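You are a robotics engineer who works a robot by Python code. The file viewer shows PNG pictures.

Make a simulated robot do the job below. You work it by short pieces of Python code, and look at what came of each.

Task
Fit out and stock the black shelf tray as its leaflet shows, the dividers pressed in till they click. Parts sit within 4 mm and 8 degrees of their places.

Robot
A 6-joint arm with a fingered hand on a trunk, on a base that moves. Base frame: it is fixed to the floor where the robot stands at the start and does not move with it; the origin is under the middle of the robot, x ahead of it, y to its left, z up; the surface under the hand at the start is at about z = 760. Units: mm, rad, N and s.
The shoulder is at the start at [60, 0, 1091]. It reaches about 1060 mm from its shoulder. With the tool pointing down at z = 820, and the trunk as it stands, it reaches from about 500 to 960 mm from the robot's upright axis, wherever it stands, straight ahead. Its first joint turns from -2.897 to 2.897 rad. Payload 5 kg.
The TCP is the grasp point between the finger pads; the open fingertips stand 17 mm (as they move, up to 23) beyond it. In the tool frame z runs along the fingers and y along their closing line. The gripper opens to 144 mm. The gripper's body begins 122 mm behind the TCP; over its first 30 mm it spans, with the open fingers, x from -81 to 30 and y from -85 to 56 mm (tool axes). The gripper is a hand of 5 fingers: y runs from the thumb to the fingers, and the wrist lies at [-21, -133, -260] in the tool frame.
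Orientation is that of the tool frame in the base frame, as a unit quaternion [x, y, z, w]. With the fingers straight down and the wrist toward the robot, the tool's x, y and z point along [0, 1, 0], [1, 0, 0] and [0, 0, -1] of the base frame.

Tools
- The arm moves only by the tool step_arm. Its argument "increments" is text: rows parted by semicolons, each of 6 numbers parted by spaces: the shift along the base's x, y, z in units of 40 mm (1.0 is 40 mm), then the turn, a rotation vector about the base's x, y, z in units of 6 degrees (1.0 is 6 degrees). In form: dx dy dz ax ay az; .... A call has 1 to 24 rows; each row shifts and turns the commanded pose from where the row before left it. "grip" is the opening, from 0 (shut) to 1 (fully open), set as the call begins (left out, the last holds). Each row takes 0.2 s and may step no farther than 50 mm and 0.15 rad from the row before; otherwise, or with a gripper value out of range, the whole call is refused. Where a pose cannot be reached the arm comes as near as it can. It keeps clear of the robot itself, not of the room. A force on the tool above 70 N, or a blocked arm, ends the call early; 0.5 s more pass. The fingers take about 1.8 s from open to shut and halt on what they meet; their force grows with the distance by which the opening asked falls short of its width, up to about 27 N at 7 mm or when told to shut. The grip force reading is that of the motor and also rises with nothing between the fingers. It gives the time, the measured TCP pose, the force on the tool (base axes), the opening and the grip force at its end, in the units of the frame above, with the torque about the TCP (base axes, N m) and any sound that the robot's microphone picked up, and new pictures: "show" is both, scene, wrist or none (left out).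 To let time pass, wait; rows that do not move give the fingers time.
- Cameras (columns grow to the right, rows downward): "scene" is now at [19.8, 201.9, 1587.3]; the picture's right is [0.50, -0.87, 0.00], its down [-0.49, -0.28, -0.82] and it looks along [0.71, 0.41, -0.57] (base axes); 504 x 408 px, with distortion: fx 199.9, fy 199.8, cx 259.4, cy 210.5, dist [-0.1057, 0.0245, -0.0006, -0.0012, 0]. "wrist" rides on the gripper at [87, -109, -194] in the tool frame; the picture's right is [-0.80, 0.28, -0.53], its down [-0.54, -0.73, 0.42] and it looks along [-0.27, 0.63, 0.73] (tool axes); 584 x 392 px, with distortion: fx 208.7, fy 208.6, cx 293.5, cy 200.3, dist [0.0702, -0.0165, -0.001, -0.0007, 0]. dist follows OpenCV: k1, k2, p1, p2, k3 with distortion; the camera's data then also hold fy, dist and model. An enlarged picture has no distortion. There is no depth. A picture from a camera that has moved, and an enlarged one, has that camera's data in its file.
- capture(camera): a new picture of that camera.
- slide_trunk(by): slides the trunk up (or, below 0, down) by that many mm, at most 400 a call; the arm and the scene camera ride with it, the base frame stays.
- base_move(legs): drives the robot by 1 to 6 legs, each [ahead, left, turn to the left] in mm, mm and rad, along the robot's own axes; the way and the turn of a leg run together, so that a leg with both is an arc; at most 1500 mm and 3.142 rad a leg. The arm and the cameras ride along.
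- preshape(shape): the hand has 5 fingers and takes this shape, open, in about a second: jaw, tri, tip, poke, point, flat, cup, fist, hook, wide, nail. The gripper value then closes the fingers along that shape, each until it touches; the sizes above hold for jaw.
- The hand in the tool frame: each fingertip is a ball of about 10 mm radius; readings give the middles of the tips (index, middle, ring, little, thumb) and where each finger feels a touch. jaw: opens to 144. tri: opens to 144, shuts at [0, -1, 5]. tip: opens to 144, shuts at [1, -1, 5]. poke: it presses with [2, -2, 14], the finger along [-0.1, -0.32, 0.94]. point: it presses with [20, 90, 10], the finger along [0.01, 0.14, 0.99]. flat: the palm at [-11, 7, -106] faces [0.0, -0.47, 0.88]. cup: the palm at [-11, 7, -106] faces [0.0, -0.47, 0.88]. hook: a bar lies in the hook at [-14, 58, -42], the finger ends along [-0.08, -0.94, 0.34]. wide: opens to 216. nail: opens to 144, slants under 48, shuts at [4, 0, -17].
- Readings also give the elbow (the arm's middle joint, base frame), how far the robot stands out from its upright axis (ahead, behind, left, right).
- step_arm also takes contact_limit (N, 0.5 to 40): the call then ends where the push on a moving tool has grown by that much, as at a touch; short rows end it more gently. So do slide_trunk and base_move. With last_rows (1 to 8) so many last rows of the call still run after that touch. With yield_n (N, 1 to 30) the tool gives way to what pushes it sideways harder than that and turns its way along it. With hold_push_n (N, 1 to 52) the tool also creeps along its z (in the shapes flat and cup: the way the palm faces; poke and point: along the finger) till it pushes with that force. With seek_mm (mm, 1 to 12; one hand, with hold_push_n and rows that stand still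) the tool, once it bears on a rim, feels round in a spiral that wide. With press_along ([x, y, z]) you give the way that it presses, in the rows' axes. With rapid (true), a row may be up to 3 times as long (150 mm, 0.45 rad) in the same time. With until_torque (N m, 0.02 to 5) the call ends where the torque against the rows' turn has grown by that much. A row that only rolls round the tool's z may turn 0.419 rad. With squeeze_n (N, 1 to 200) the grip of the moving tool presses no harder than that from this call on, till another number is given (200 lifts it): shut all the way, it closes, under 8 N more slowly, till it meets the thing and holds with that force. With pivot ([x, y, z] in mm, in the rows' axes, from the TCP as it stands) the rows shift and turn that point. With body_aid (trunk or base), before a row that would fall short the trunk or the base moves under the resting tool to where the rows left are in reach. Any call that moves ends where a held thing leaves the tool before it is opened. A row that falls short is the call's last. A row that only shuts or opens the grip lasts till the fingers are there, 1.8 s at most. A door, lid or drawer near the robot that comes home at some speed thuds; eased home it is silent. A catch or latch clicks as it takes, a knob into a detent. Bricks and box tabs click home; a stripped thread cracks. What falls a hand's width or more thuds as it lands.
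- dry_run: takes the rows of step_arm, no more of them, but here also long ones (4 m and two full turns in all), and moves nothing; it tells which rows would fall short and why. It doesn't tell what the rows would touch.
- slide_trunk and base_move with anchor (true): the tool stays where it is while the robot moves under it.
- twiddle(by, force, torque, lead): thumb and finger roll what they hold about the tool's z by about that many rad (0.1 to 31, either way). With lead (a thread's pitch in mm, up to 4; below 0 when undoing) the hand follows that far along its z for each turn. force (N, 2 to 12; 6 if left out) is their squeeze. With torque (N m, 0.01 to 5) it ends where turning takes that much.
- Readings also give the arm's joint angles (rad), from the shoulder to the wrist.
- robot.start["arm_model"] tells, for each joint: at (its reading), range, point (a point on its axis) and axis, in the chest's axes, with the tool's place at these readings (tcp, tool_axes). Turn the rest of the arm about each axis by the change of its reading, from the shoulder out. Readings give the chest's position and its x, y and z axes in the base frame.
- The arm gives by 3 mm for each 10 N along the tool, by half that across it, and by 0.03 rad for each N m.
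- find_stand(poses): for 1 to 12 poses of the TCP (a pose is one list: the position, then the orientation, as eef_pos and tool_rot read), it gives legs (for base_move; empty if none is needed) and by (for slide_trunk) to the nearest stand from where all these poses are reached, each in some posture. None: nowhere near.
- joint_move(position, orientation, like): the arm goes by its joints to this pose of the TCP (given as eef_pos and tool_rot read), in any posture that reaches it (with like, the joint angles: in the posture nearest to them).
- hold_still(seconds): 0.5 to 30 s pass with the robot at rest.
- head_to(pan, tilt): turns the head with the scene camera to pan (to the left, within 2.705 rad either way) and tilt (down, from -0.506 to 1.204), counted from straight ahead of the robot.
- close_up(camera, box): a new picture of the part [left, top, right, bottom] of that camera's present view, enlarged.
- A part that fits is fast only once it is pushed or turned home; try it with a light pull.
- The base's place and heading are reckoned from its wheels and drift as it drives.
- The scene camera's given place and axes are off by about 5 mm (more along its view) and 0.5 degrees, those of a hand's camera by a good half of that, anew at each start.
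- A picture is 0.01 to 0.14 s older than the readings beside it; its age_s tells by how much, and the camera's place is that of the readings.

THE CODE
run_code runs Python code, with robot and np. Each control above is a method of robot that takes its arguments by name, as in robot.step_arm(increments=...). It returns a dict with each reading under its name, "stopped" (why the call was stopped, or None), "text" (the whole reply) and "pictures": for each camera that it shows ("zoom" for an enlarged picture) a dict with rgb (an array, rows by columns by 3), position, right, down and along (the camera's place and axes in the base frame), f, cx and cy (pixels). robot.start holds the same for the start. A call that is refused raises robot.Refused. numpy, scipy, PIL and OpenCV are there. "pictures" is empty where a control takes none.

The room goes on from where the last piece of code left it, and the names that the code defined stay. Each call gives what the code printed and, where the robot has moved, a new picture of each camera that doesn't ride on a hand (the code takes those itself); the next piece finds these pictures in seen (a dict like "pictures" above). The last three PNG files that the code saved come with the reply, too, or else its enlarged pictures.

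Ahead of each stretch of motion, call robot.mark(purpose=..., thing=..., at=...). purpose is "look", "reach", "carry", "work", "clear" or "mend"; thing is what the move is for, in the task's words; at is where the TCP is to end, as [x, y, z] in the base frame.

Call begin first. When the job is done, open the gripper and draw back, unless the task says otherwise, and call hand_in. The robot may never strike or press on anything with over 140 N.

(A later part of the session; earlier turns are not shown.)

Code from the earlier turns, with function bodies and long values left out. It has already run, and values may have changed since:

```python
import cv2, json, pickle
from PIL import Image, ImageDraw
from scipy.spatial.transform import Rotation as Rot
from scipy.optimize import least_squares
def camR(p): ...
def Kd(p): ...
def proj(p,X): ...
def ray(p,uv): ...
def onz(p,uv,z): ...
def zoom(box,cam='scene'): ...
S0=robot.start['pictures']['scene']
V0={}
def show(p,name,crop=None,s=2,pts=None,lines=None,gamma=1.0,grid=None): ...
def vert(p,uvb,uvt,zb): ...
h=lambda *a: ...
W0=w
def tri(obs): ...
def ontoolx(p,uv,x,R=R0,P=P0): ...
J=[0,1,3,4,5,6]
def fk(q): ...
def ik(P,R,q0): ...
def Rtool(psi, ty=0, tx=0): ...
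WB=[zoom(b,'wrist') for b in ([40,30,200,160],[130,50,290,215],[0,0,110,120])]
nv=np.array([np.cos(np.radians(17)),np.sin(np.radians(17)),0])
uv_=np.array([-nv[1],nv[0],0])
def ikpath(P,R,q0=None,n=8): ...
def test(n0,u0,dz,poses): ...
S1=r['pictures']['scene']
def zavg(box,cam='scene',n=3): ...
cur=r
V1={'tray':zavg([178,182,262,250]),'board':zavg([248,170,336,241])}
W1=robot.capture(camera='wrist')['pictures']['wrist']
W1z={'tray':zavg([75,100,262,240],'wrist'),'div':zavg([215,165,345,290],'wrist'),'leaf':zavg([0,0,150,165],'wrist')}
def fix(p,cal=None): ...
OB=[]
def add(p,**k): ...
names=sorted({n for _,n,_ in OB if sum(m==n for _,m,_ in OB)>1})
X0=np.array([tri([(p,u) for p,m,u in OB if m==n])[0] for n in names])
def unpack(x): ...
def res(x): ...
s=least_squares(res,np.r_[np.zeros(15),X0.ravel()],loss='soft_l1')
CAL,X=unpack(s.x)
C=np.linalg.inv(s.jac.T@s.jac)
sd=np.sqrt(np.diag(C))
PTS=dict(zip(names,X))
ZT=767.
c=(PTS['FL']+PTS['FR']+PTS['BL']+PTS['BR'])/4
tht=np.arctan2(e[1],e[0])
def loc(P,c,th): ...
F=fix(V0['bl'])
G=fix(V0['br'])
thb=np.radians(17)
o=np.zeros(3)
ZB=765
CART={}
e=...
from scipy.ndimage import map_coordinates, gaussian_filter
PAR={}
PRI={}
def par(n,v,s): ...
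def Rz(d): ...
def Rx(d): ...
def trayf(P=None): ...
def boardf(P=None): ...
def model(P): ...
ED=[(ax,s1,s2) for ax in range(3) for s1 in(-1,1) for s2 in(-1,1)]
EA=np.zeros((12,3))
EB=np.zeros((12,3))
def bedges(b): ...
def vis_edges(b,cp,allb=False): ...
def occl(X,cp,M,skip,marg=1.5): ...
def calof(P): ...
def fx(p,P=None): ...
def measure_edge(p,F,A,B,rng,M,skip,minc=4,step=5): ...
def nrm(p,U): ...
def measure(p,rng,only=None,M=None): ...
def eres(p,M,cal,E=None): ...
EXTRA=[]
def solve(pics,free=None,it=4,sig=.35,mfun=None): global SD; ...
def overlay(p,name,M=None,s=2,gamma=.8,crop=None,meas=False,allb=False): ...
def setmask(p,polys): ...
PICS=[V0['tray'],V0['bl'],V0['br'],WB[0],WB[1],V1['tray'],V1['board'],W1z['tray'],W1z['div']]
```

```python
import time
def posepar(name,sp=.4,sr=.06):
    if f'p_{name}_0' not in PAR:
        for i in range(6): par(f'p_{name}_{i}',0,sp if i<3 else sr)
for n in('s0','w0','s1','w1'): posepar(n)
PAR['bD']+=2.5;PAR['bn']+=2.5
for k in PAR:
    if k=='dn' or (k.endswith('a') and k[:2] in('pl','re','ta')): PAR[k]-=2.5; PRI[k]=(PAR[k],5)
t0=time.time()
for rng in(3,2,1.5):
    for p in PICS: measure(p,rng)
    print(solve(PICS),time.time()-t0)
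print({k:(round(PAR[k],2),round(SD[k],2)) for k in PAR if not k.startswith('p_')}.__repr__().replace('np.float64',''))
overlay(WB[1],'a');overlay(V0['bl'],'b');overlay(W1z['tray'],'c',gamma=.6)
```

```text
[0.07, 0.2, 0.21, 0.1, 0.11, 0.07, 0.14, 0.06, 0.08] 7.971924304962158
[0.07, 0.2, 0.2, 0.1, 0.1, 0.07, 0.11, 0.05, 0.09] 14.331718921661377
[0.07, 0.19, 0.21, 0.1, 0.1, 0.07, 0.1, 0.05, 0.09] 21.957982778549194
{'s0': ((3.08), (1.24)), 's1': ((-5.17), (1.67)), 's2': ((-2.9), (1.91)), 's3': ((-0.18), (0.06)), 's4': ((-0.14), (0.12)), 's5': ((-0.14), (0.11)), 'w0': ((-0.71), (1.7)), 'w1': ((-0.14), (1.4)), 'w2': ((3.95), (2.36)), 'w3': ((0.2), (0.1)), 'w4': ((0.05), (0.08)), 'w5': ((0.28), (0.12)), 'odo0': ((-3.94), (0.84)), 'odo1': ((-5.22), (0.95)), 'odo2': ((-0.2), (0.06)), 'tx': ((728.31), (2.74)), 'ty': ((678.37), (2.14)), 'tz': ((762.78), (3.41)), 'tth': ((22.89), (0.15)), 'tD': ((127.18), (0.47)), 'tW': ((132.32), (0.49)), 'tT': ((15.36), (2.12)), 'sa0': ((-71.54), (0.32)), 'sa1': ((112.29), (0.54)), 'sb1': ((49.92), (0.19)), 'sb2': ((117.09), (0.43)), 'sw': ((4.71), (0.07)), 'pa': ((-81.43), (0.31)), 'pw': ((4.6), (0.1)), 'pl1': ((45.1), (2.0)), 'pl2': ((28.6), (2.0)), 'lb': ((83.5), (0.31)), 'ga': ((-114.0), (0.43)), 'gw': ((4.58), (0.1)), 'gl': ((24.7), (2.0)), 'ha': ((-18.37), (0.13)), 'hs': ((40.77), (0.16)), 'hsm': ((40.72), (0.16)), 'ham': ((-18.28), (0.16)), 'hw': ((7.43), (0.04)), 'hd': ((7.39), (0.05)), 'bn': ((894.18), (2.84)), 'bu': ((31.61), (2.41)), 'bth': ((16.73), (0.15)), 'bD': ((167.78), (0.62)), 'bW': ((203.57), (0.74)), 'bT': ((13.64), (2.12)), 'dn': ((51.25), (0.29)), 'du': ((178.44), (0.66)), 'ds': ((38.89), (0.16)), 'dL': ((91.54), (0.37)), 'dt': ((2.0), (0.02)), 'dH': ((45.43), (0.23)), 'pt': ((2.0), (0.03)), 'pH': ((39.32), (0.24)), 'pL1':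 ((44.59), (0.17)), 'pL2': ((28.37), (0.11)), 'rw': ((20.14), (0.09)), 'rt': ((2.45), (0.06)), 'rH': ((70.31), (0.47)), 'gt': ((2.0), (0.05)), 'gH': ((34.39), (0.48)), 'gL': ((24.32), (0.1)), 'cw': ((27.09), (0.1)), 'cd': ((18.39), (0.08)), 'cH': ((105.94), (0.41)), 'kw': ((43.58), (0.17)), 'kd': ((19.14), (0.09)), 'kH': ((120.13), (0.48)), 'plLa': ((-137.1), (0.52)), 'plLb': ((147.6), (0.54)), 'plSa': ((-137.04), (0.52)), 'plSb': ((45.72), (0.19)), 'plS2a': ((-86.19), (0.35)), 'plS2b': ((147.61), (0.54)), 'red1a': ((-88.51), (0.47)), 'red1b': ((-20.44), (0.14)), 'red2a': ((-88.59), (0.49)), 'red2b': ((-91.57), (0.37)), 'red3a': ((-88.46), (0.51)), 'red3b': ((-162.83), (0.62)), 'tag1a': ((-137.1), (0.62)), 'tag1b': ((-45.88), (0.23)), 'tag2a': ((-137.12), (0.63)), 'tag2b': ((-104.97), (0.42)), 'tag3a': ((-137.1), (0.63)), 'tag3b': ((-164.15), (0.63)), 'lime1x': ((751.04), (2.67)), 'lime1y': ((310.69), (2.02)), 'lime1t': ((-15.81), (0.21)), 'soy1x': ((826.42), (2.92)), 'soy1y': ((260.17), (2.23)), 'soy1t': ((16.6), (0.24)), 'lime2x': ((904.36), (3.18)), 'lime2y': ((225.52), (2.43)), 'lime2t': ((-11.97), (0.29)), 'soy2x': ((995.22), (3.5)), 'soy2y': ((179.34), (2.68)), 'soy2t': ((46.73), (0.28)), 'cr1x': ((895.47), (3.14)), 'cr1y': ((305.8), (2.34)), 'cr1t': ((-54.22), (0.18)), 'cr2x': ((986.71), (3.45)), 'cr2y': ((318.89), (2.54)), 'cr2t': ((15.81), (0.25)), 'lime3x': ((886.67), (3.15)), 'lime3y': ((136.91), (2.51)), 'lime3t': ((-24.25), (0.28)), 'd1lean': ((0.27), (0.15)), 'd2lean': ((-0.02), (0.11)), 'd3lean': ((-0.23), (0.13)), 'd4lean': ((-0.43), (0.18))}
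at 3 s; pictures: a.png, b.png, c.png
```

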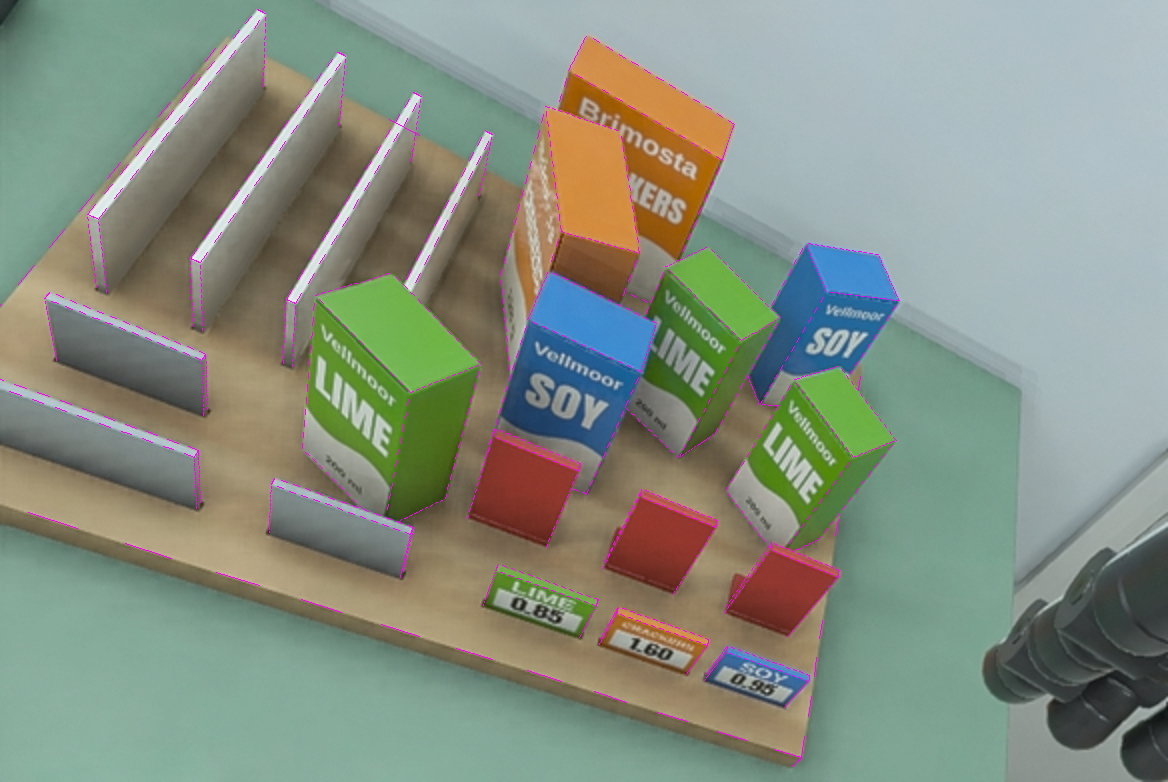

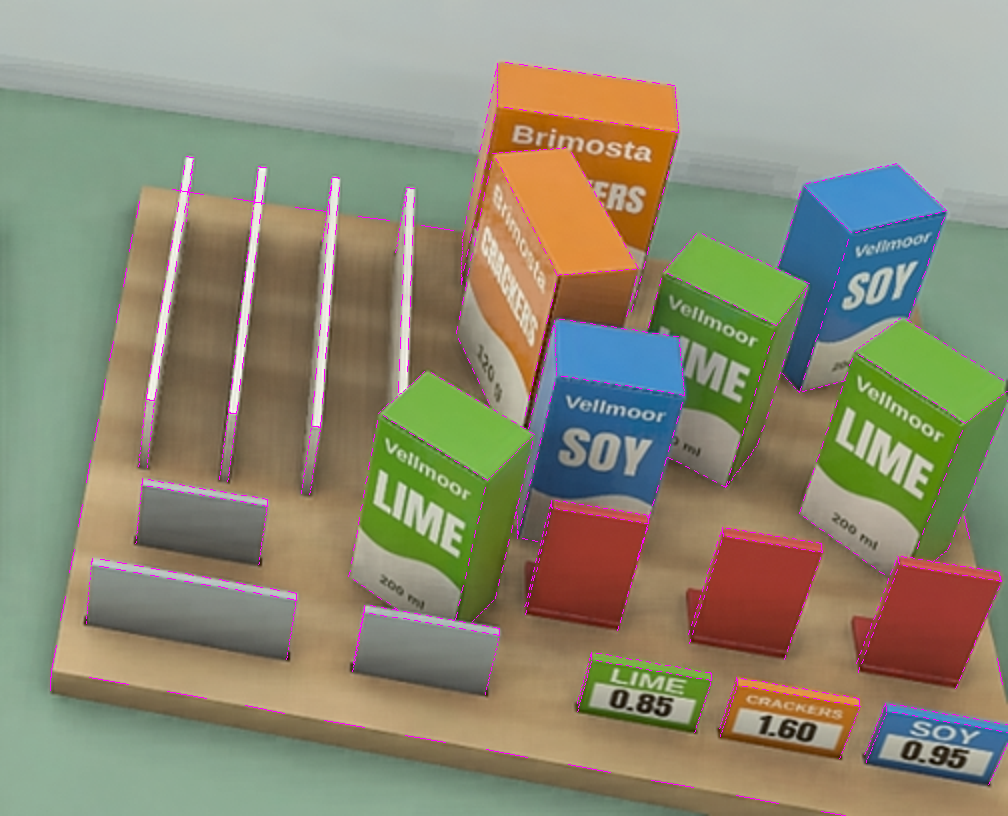

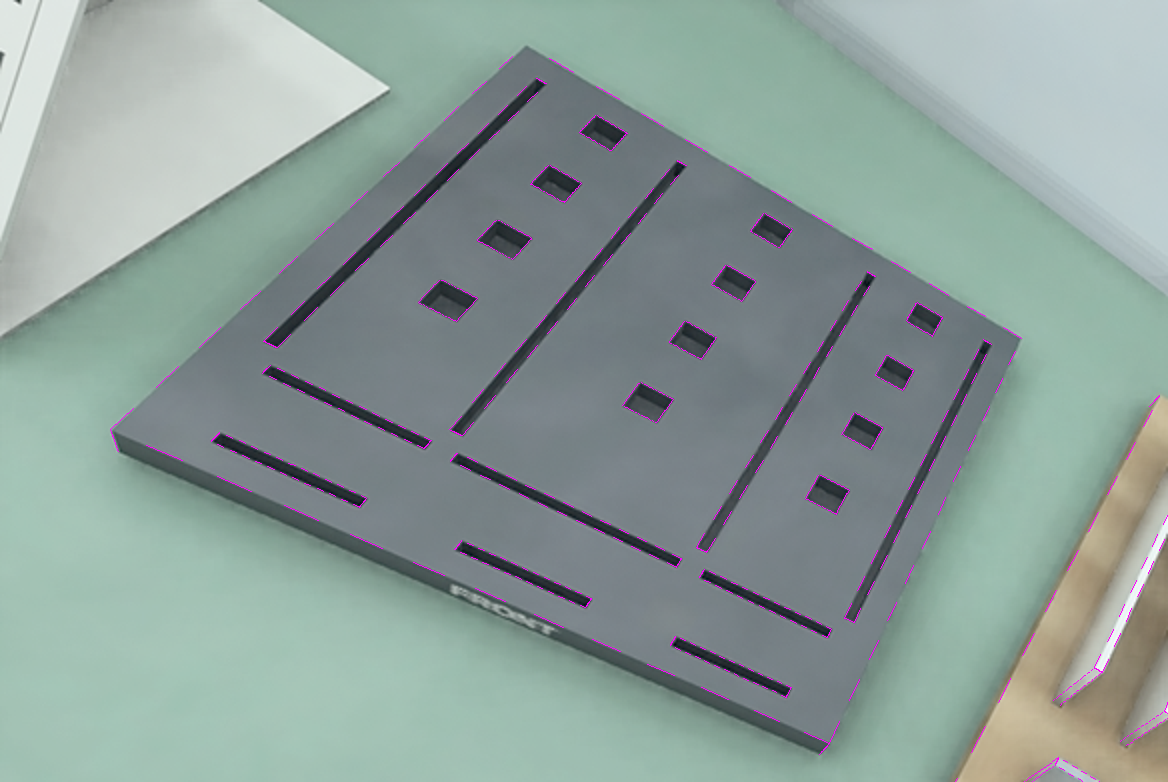

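```python
zs=zoom([70,110,280,280]); zs.update(cam='s',stand=1,pose='s1'); show(zs,'a')
o,R=trayf()
X,e=tri([(fx(V0['leaf']),(444,86)),(fx(S1),(170.3,179.3))]);print('leaf top right',X,e,R.T@(X-o))
X=onz(fx(W1z['leaf']),[h(298,765),h(671,528)],749);print(X,(X-o)@R)
X,e=tri([(fx(S1),(268,132)),(fx(W1),h(756,238)),(fx(S0),(310,183))]);print('sill',X,e,X@nv,X@uv_)
print(onz(fx(V1['tray']),[h(0,72),h(740,0)],748)@nv, onz(fx(W1),[h(0,662),h(340,775)],748)@nv)
print(onz(fx(V0['leaf']),[(78,39)],950))
show(V0['leaf'],'b',grid=50)
```

```text
leaf top right [ 616.81  785.26 1075.24] [np.float64(1.6), np.float64(1.6)] [-61.13 141.84 312.46]
[[548.82 802.28 749.  ]
 [734.49 857.26 749.  ]] [[-117.14  183.97  -13.78]
 [  75.29  162.4   -13.78]]
sill [1076.73  447.16 1059.94] [np.float64(1.8), np.float64(9.5), np.float64(7.7)] 1160.4189857334986 112.81198747083118
[1154.58 1150.57] [526.83 521.7 ]
[[ 632.81 1349.31  950.  ]]
at 3 s; pictures: a.png, b.png
```

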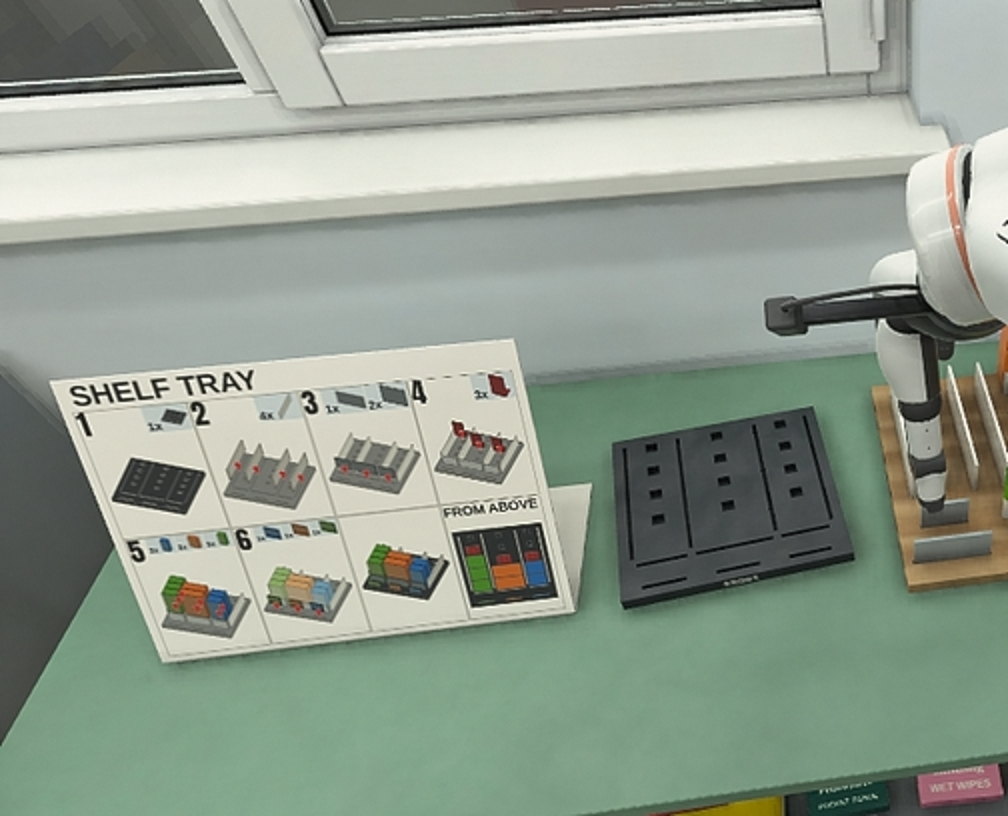

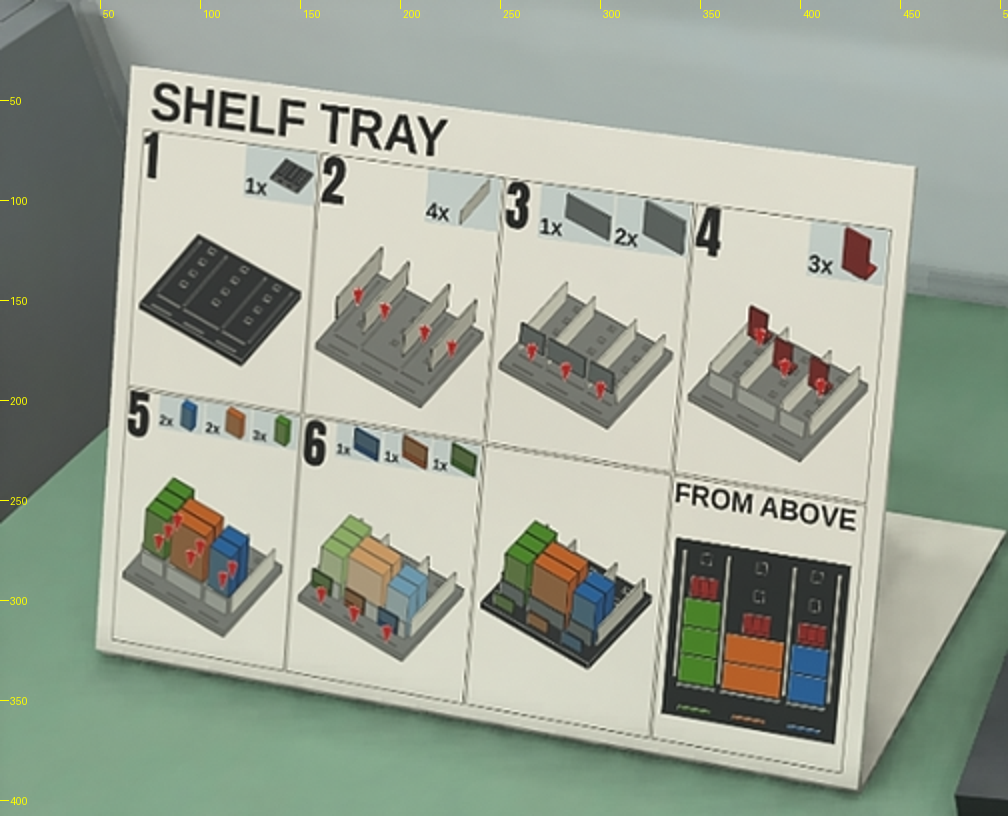

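```python
X,e=tri([(fx(V0['leaf']),h(915,167)),(fx(zs),h(513,339))]);print('leaf top right',X,e,R.T@(X-o),X@nv,X@uv_); LEAF_T=X
X,e=tri([(fx(V0['leaf']),h(859,790)),(fx(zs),h(573,614)),(fx(W1z['leaf']),h(298,765))]);print('leaf bot right',X,e,R.T@(X-o)); LEAF_B=X
# sill front lower edge: intersect planes from two cameras
def plane(F,a,b):
    v=ray(F,[a,b]);n=np.cross(v[0],v[1]);n/=np.linalg.norm(n);return n,n@F['position']
n1,d1=plane(fx(zs),h(0,244),h(900,176));n2,d2=plane(fx(W1),h(477,0),h(738,251))
for u in(200,500):
    X=np.linalg.solve(np.array([n1,n2,uv_]),[d1,d2,u]);print('sill low front',X,X@nv)
# leaflet top view: rectify
src=np.float32([h(677,538),h(849,566),h(833,743),h(662,712)]);dst=np.float32([[0,0],[264.6*3,0],[264.6*3,254.4*3],[0,254.4*3]])
Hm=cv2.getPerspectiveTransform(src,dst);im=cv2.warpPerspective(V0['leaf']['rgb'],Hm,(794,763),flags=cv2.INTER_CUBIC)
I=Image.fromarray(im);d=ImageDraw.Draw(I)
for a in range(-120,130,20): y=(127.2-a)*3;d.line([(0,y),(12,y)],fill=(255,255,0));d.text((14,y-5),str(a),fill=(255,255,0))
I.save('a.png')
```

```text
leaf top right [ 700.76  851.94 1008.78] [np.float64(0.1), np.float64(0.1)] [ 42.15 170.62 246.01] 919.2284653717534 609.8336638245088
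leaf bot right [549.99 806.03 744.13] [np.float64(1.6), np.float64(1.6), np.float64(0.6)] [-114.61  186.98  -18.64]
sill low front [1004.25  516.17 1043.65] 1111.2861356462945
sill low front [ 920.41  804.24 1043.66] 1115.3356991068642
at 3 s; pictures: a.png
```

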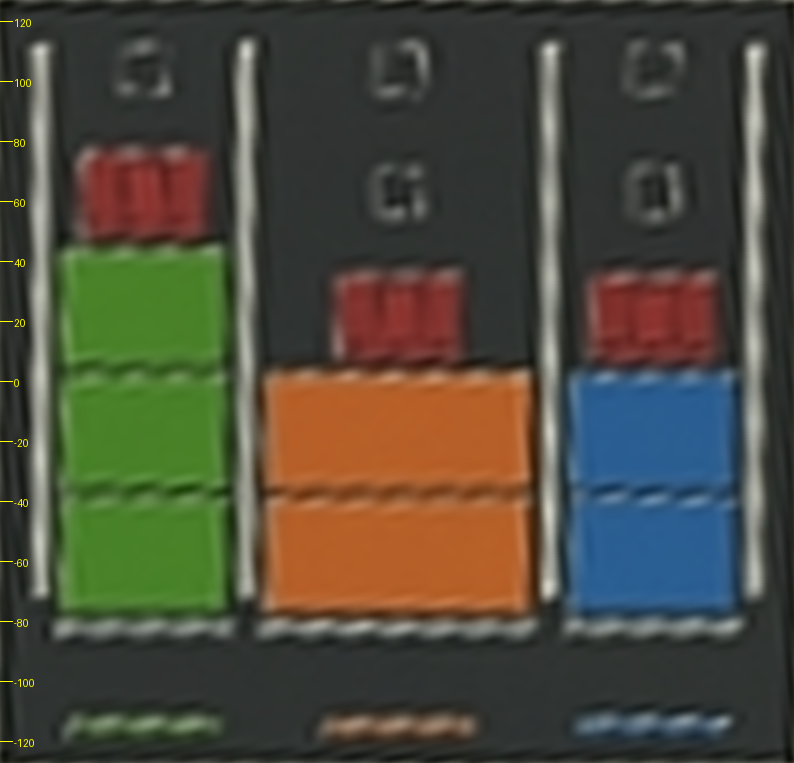

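```python
LOG=[]
def Rof(r): return Rot.from_quat(r['tool_rot']).as_matrix()
CMD=[np.array(cur['eef_pos'],float),Rof(cur)]
def brief(r):
    keys=['time_s','stopped','eef_pos','tool_rot','force','ft_torque','gripper_width','grip_force']
    known=set(keys)|{'text','pictures','shape','elbow','trunk travel left (down, up)','robot x, y, heading','stands out','chest position','chest axes','head pan, tilt','fingertips','joint angles'}
    print(' | '.join(f'{k}={r.get(k)}' for k in keys),{k:v for k,v in r.items() if k not in known})
def mkrows(wps,v=45,w=.13,rad=30,start=None,ease=True,nmin=1):
    P=[(CMD if start is None else start)[0]]+[np.array(a,float) for a,_ in wps]; Rs=[(CMD if start is None else start)[1]]
    for _,b in wps: Rs.append(Rs[-1] if b is None else b)
    pts=[];rots=[];seg=[]
    for i in range(len(P)-1):
        rv=Rot.from_matrix(Rs[i+1]@Rs[i].T).as_rotvec(); L=max(np.linalg.norm(P[i+1]-P[i]),np.linalg.norm(rv)*v/w); n=max(int(L/1.),2)
        for t in np.arange(n)/n: pts.append(P[i]+(P[i+1]-P[i])*t);rots.append(Rot.from_rotvec(rv*t).as_matrix()@Rs[i])
    pts.append(P[-1]);rots.append(Rs[-1]);pts=np.array(pts);RV=Rot.from_matrix(np.array(rots)@Rs[0].T).as_rotvec()
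    D=np.c_[pts,RV];N=len(D)
    if len(wps)>1 and rad>0:
        cs=np.vstack([np.zeros(6),np.cumsum(D,0)]);k=np.minimum(int(rad),np.minimum(np.arange(N),N-1-np.arange(N)));i=np.arange(N)
        D=(cs[i+k+1]-cs[i-k])/(2*k+1)[:,None]
    s=np.r_[0,np.cumsum(np.maximum(np.linalg.norm(np.diff(D[:,:3],axis=0),axis=1)/v,np.linalg.norm(np.diff(D[:,3:],axis=0),axis=1)/w)+1e-9)]
    T=s[-1]
    if ease and T>1.2:
        n=max(int(np.ceil(T+1.2)),nmin);pr=np.ones(n);pr[0]=.55;pr[-1]=.35
        if n>3: pr[-2]=.8
    else: n=max(int(np.ceil(T-1e-6)),nmin,1);pr=np.ones(n)
    q=np.r_[0,np.cumsum(pr)]/pr.sum()*T
    Q=np.array([np.interp(q,s,D[:,j]) for j in range(6)]).T
    RR=Rot.from_rotvec(Q[:,3:]).as_matrix()@Rs[0]
    rows=[np.r_[(Q[i+1,:3]-Q[i,:3])/40,np.degrees(Rot.from_matrix(RR[i+1]@RR[i].T).as_rotvec())/6] for i in range(n)]
    return rows,list(zip(Q[1:,:3],RR[1:]))
def rtxt(rows): return '; '.join(' '.join(f'{x:.5f}' for x in r) for r in rows)
def check(poses):
    cp=np.array(cur['chest position']);CA=np.array(cur['chest axes']).T;q=np.array(cur['joint angles']);out=[];em=0
    for P,R in poses:
        q,e=ik(CA.T@(P-cp),CA.T@R,q);out.append(q[J]);em=max(em,e)
    out=np.array(out);print('ik err',round(em,1),'min',out.min(0),'max',out.max(0),'step',abs(np.diff(out,axis=0)).max(0) if len(out)>1 else '')
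    return em
def go(wps,hold=0,v=45,w=.13,rad=30,ease=True,nmin=1,**kw):
    global cur
    rows,poses=mkrows(wps,v,w,rad,ease=ease,nmin=nmin); rows=rows+[np.zeros(6)]*hold
    assert len(rows)<=24,len(rows)
    r=robot.step_arm(increments=rtxt(rows),**kw);cur=r;LOG.append(r)
    if r['stopped']: CMD[0]=np.array(r['eef_pos'],float);CMD[1]=Rof(r)
    else: CMD[0],CMD[1]=poses[-1][0].copy(),poses[-1][1].copy()
    brief(r);print('   off cmd',np.array(r['eef_pos'])-poses[-1][0],np.degrees(Rot.from_matrix(Rof(r)@poses[-1][1].T).as_rotvec()))
    return r
def mark(purpose,thing,at): robot.mark(purpose=purpose,thing=thing,at=[round(float(x),1) for x in at])
M=model(PAR);b=M['div1'];top=b[0]+[0,0,b[2][2]]
Rg=Rtool(PAR['bth']+90,-10);pre=top+[0,0,50]
wps=[(pre+[-25,-8,45],Rtool(PAR['bth']+84,-9)),(pre,Rg)]
rows,poses=mkrows(wps);print(len(rows),top);check(poses);print(robot.dry_run(increments=rtxt(rows))['text'])
mark('reach','first divider',pre)
cur=robot.preshape(shape='tri');print(cur['text'])
r=go(wps,grip=0.14);print(r['text'])
w=robot.capture(camera='wrist')['pictures']['wrist'];show(w,'a')
```

```text
14 [843.61 477.16 806.49]
ik err 0.0 min [-0.09 -0.21  0.92 -0.19  0.54 -2.45] max [ 0.14  1.04  2.19  0.61  1.44 -0.1 ] step [0.05 0.13 0.18 0.22 0.12 0.34]
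every row is in reach
fingertips at the last pose, as now bent (base frame): [[812.0, 551.0, 851.0], [836.0, 559.0, 855.0], [856.0, 566.0, 865.0], [873.0, 568.0, 894.0], [868.0, 397.0, 855.0]]
time_s: 4.2
eef_pos: [585.6, 427.9, 1065.9]
tool_rot: [0.598, 0.802, 0.0, 0.001]
force: [0.0, -1.2, 1.0]
ft_torque: [-0.01, 0.01, 0.0]
gripper_width: 142.1
grip_force: 0.0
shape: tri
fingertips: [[11.4, 81.0, 5.7], [-13.0, 81.8, 6.3], [-36.2, -9.6, -74.1], [-51.3, -11.6, -79.8], [0.1, -82.5, 3.2]]
joint angles: [-0.117, -0.257, 0.0, 2.206, -0.3, 0.642, 0.044]
elbow: [98.2, 211.6, 1441.9]
trunk travel left (down, up): [-500.0, 90.0]
robot x, y, heading: [91.7, 215.3, 0.291]
stands out: [643.0, 319.0, 319.0, 319.0]
chest position: [90.3, 215.8, 1090.9]
chest axes: [[0.9584, 0.2855, -0.0004], [-0.2855, 0.9584, -0.0005], [0.0002, 0.0006, 1.0]]
head pan, tilt: [-0.15, 0.85]
time_s=8.1 | stopped=None | eef_pos=[843.5, 475.2, 860.7] | tool_rot=[-0.144, 0.986, 0.011, 0.088] | force=[0.8, -0.2, 0.3] | ft_torque=[0.02, 0.03, 0.01] | gripper_width=20.4 | grip_force=0.0 {"joints allow a turn about the tool's z of": [1.396, -0.349]}
   off cmd [-0.11 -1.96  4.21] [-0.15 -0.22 -0.13]
time_s: 8.1
eef_pos: [843.5, 475.2, 860.7]
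tool_rot: [-0.144, 0.986, 0.011, 0.088]
force: [0.8, -0.2, 0.3]
ft_torque: [0.02, 0.03, 0.01]
gripper_width: 20.4
grip_force: 0.0
shape: tri
fingertips: [[12.9, 20.4, 6.0], [-13.1, 20.2, 5.3], [-34.9, -10.2, -78.9], [-51.7, -11.8, -87.9], [0.3, -20.9, 3.6]]
joint angles: [0.138, 1.018, 0.0, 0.946, 0.307, 1.429, -2.452]
elbow: [464.6, 282.2, 1244.6]
joints allow a turn about the tool's z of: [1.396, -0.349]
trunk travel left (down, up): [-500.0, 90.0]
robot x, y, heading: [91.7, 215.3, 0.291]
stands out: [864.0, 319.0, 319.0, 319.0]
chest position: [92.0, 216.7, 1091.3]
chest axes: [[0.9584, 0.2855, -0.0018], [-0.2855, 0.9584, -0.0002], [0.0017, 0.0007, 1.0]]
head pan, tilt: [-0.15, 0.85]
at 8 s; pictures: scene, a.png
```

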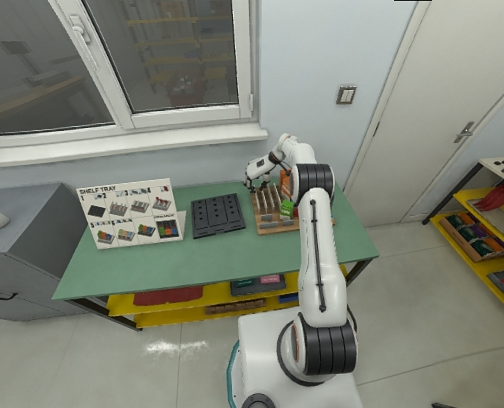

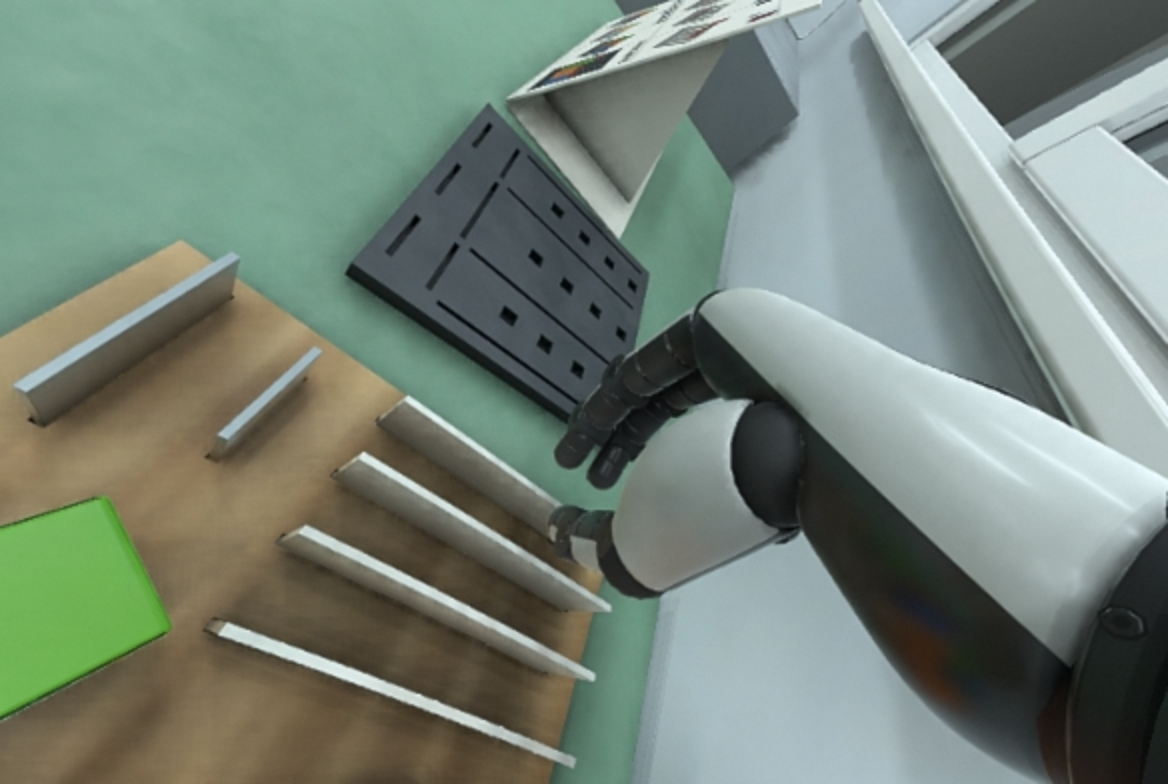

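```python
rr=robot.capture(camera='wrist');print(rr.keys());print(rr['text']);print(w['position'],rr['pictures']['wrist']['position'])
NP=[1]
def newpose(): NP[0]+=1; return f'k{NP[0]}'
def snap(boxes,cam,pose=None,n=2,gone=()):
    pose=cam[0]+newpose() if pose is None else pose; posepar(pose); out=[]
    for b in boxes:
        p=zavg(b,cam,n);p.update(cam=cam[0],stand=1,pose=pose,gone=set(gone));out.append(p)
    return out
W2=snap([[0,110,190,240],[90,185,320,392],[165,40,335,215]],'wrist')
V2=snap([[180,180,264,248],[236,128,320,196],[244,170,328,238]],'scene')
overlay(W2[1],'a');overlay(V2[1],'b');overlay(V2[2],'c')
```

```text
dict_keys(['stopped', 'text', 'taken', 'pictures'])
taken
[ 760.6  337.9 1036.4] [ 760.6  337.9 1036.4]
at 8 s; pictures: a.png, b.png, c.png
```

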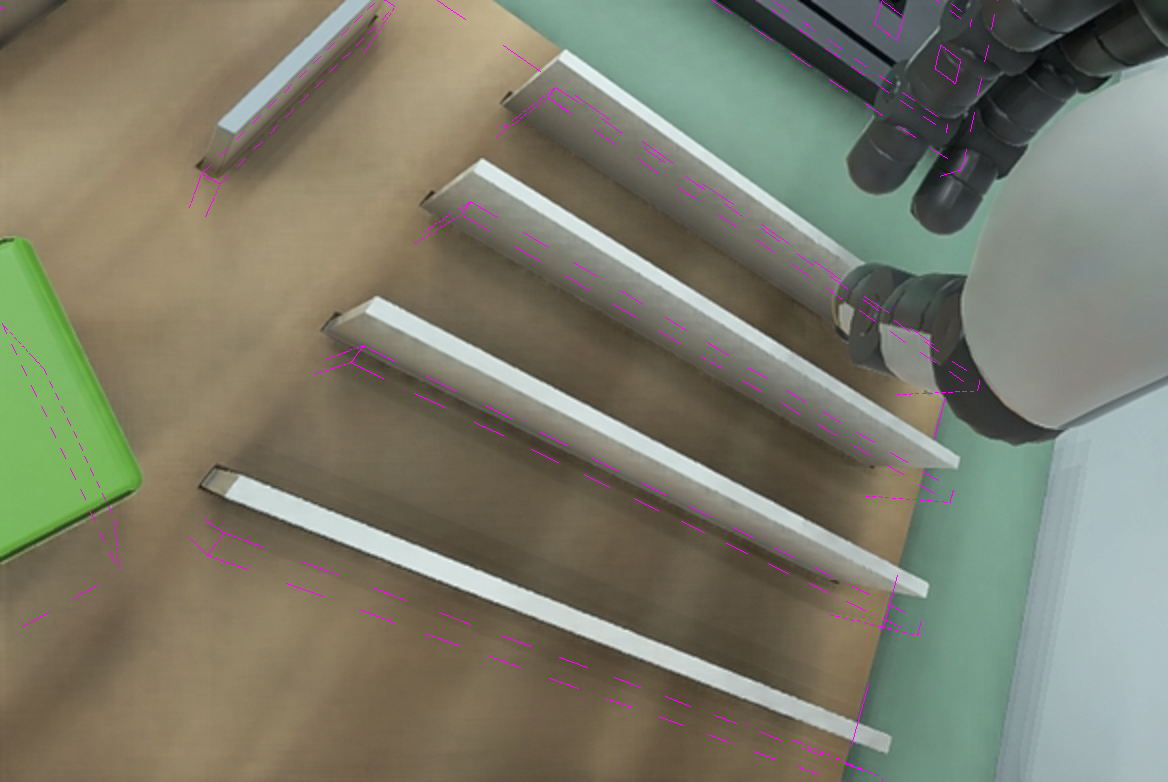

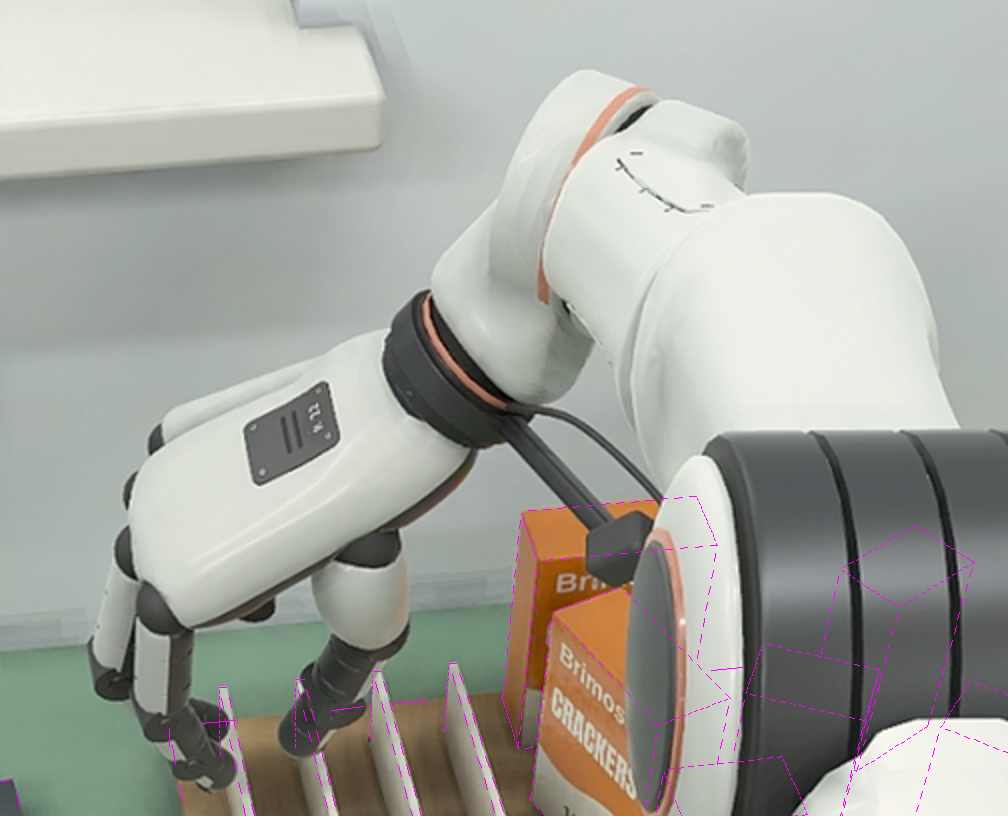

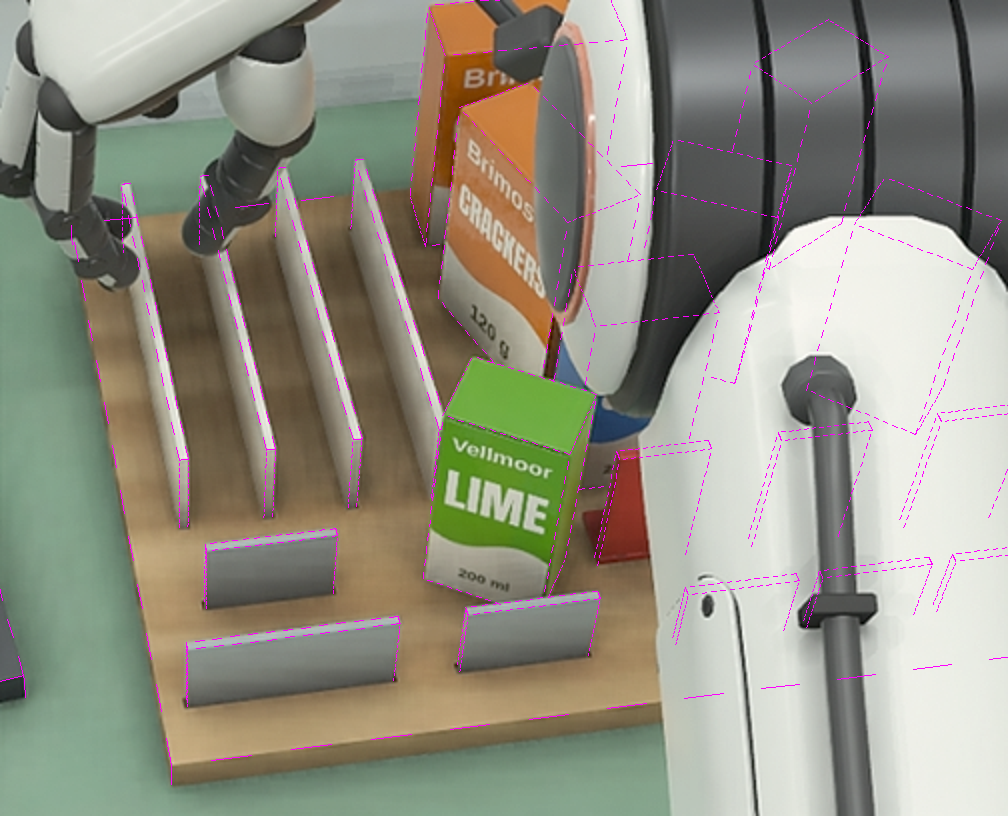

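```python
def pnp(p,corr,sig=(20,3)):
    # corr: list of (picture, 3D point, pixel); adjusts the pose correction of that pose
    ks=[f"p_{p['pose']}_{i}" for i in range(6)]
    def f(x):
        P=dict(PAR);P.update(zip(ks,x))
        return np.r_[np.concatenate([proj(fx(q,P),X)[0]-u for q,X,u in corr]),x[:3]/sig[0],x[3:]/sig[1]]
    s=least_squares(f,[PAR[k] for k in ks],loss='soft_l1');PAR.update(zip(ks,s.x));print('pnp',s.x,np.sqrt(np.mean(s.fun**2)))
def corner(n,s,M=None):
    b=(model(PAR) if M is None else M)[n];return b[0]+b[1]@(np.array(s)*b[2])
p=W2[1];w.update(cam='w',stand=1,pose=p['pose'])
corr=[(p,corner('div1',(-1,1,1)),h(567,49)),(p,corner('div2',(-1,1,1)),h(483,158)),(p,corner('div2',(1,-1,1)),h(959,468)),(p,corner('div3',(-1,1,1)),h(377,296)),(p,corner('div3',(1,-1,1)),h(926,598)),(p,corner('div4',(-1,1,1)),h(240,474)),(p,corner('div4',(1,-1,1)),h(888,753)),(w,corner('tray',(-1,1,1)),h(490,104)),(w,corner('tray',(-1,-1,1)),h(352,262)),(w,corner('tray',(1,1,1)),h(650,272)),(w,corner('board',(-1,1,1)),h(182,240))]
pnp(p,corr)
def tipmask(p,r,extra=()):
    # rough hand mask from fingertips, for any camera
    R=Rof(r);P=np.array(r['eef_pos']);T=np.array(r['fingertips']);caps=[]
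    for t in T[:4]:
        kn=np.array([t[0]*.9+3,42,-105]);mid=(t+kn)/2+[0,14,0] if t[2]>-50 else np.array([t[0],25,-60])
        caps+=[(t,mid,13),(mid,kn,16)]
    t=T[4];mid=np.array([3,t[1]*.45-42,-55]);caps+=[(t,mid,17),(mid,np.array([8,-45,-125]),27)]
    for x in(12,-20,-55): caps+=[(np.array([x,35,-115]),np.array([x*.5-10,-70,-185]),26)]
    caps+=[(np.array([-21,-70,-190]),np.array([-21,-133,-260]),50)]
    if p['cam']=='s': caps+=[(np.array([87,-109,-194]),np.array([10,-80,-200]),25)]
    F=dict(p) if p['cam']=='w' else fx(p);m=np.zeros(p['rgb'].shape[:2],np.uint8)
    cw=[(P+R@a,P+R@b,rad) for a,b,rad in caps]
    if p['cam']=='s':
        el=np.array(r['elbow']);sh=np.array(r['chest position'])+np.array(r['chest axes'])[0]*60
        cw+=[(P+R@[-21,-133,-260],el,75),(el,sh,85)]
    for a,b,rad in cw:
        for t in np.linspace(0,1,14):
            X=a+(b-a)*t;d=(X-F['position'])@F['along']
            if d>rad:
                u=proj(F,X)[0];v=X-F['position'];k=np.linalg.norm(v)/d
                if abs(u).max()<5000: cv2.circle(m,(int(u[0]),int(u[1])),int(F['f']*rad/d*k**.5),1,-1)
    p['mask']=m>0
for p in W2+V2: tipmask(p,cur)
for p in(W2[1],W2[2],V2[2]):
    q=dict(p);q['rgb']=(p['rgb']*(1-.3*p['mask'][...,None]*np.array([1,0,1]))).astype(np.uint8);overlay(q,'abc'[[id(W2[1]),id(W2[2]),id(V2[2])].index(id(p))])
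```

```text
pnp [ 7.93 -7.26 -3.75 -0.11  0.23  0.01] 0.3713141381933652
at 8 s; pictures: a.png, b.png, c.png
```

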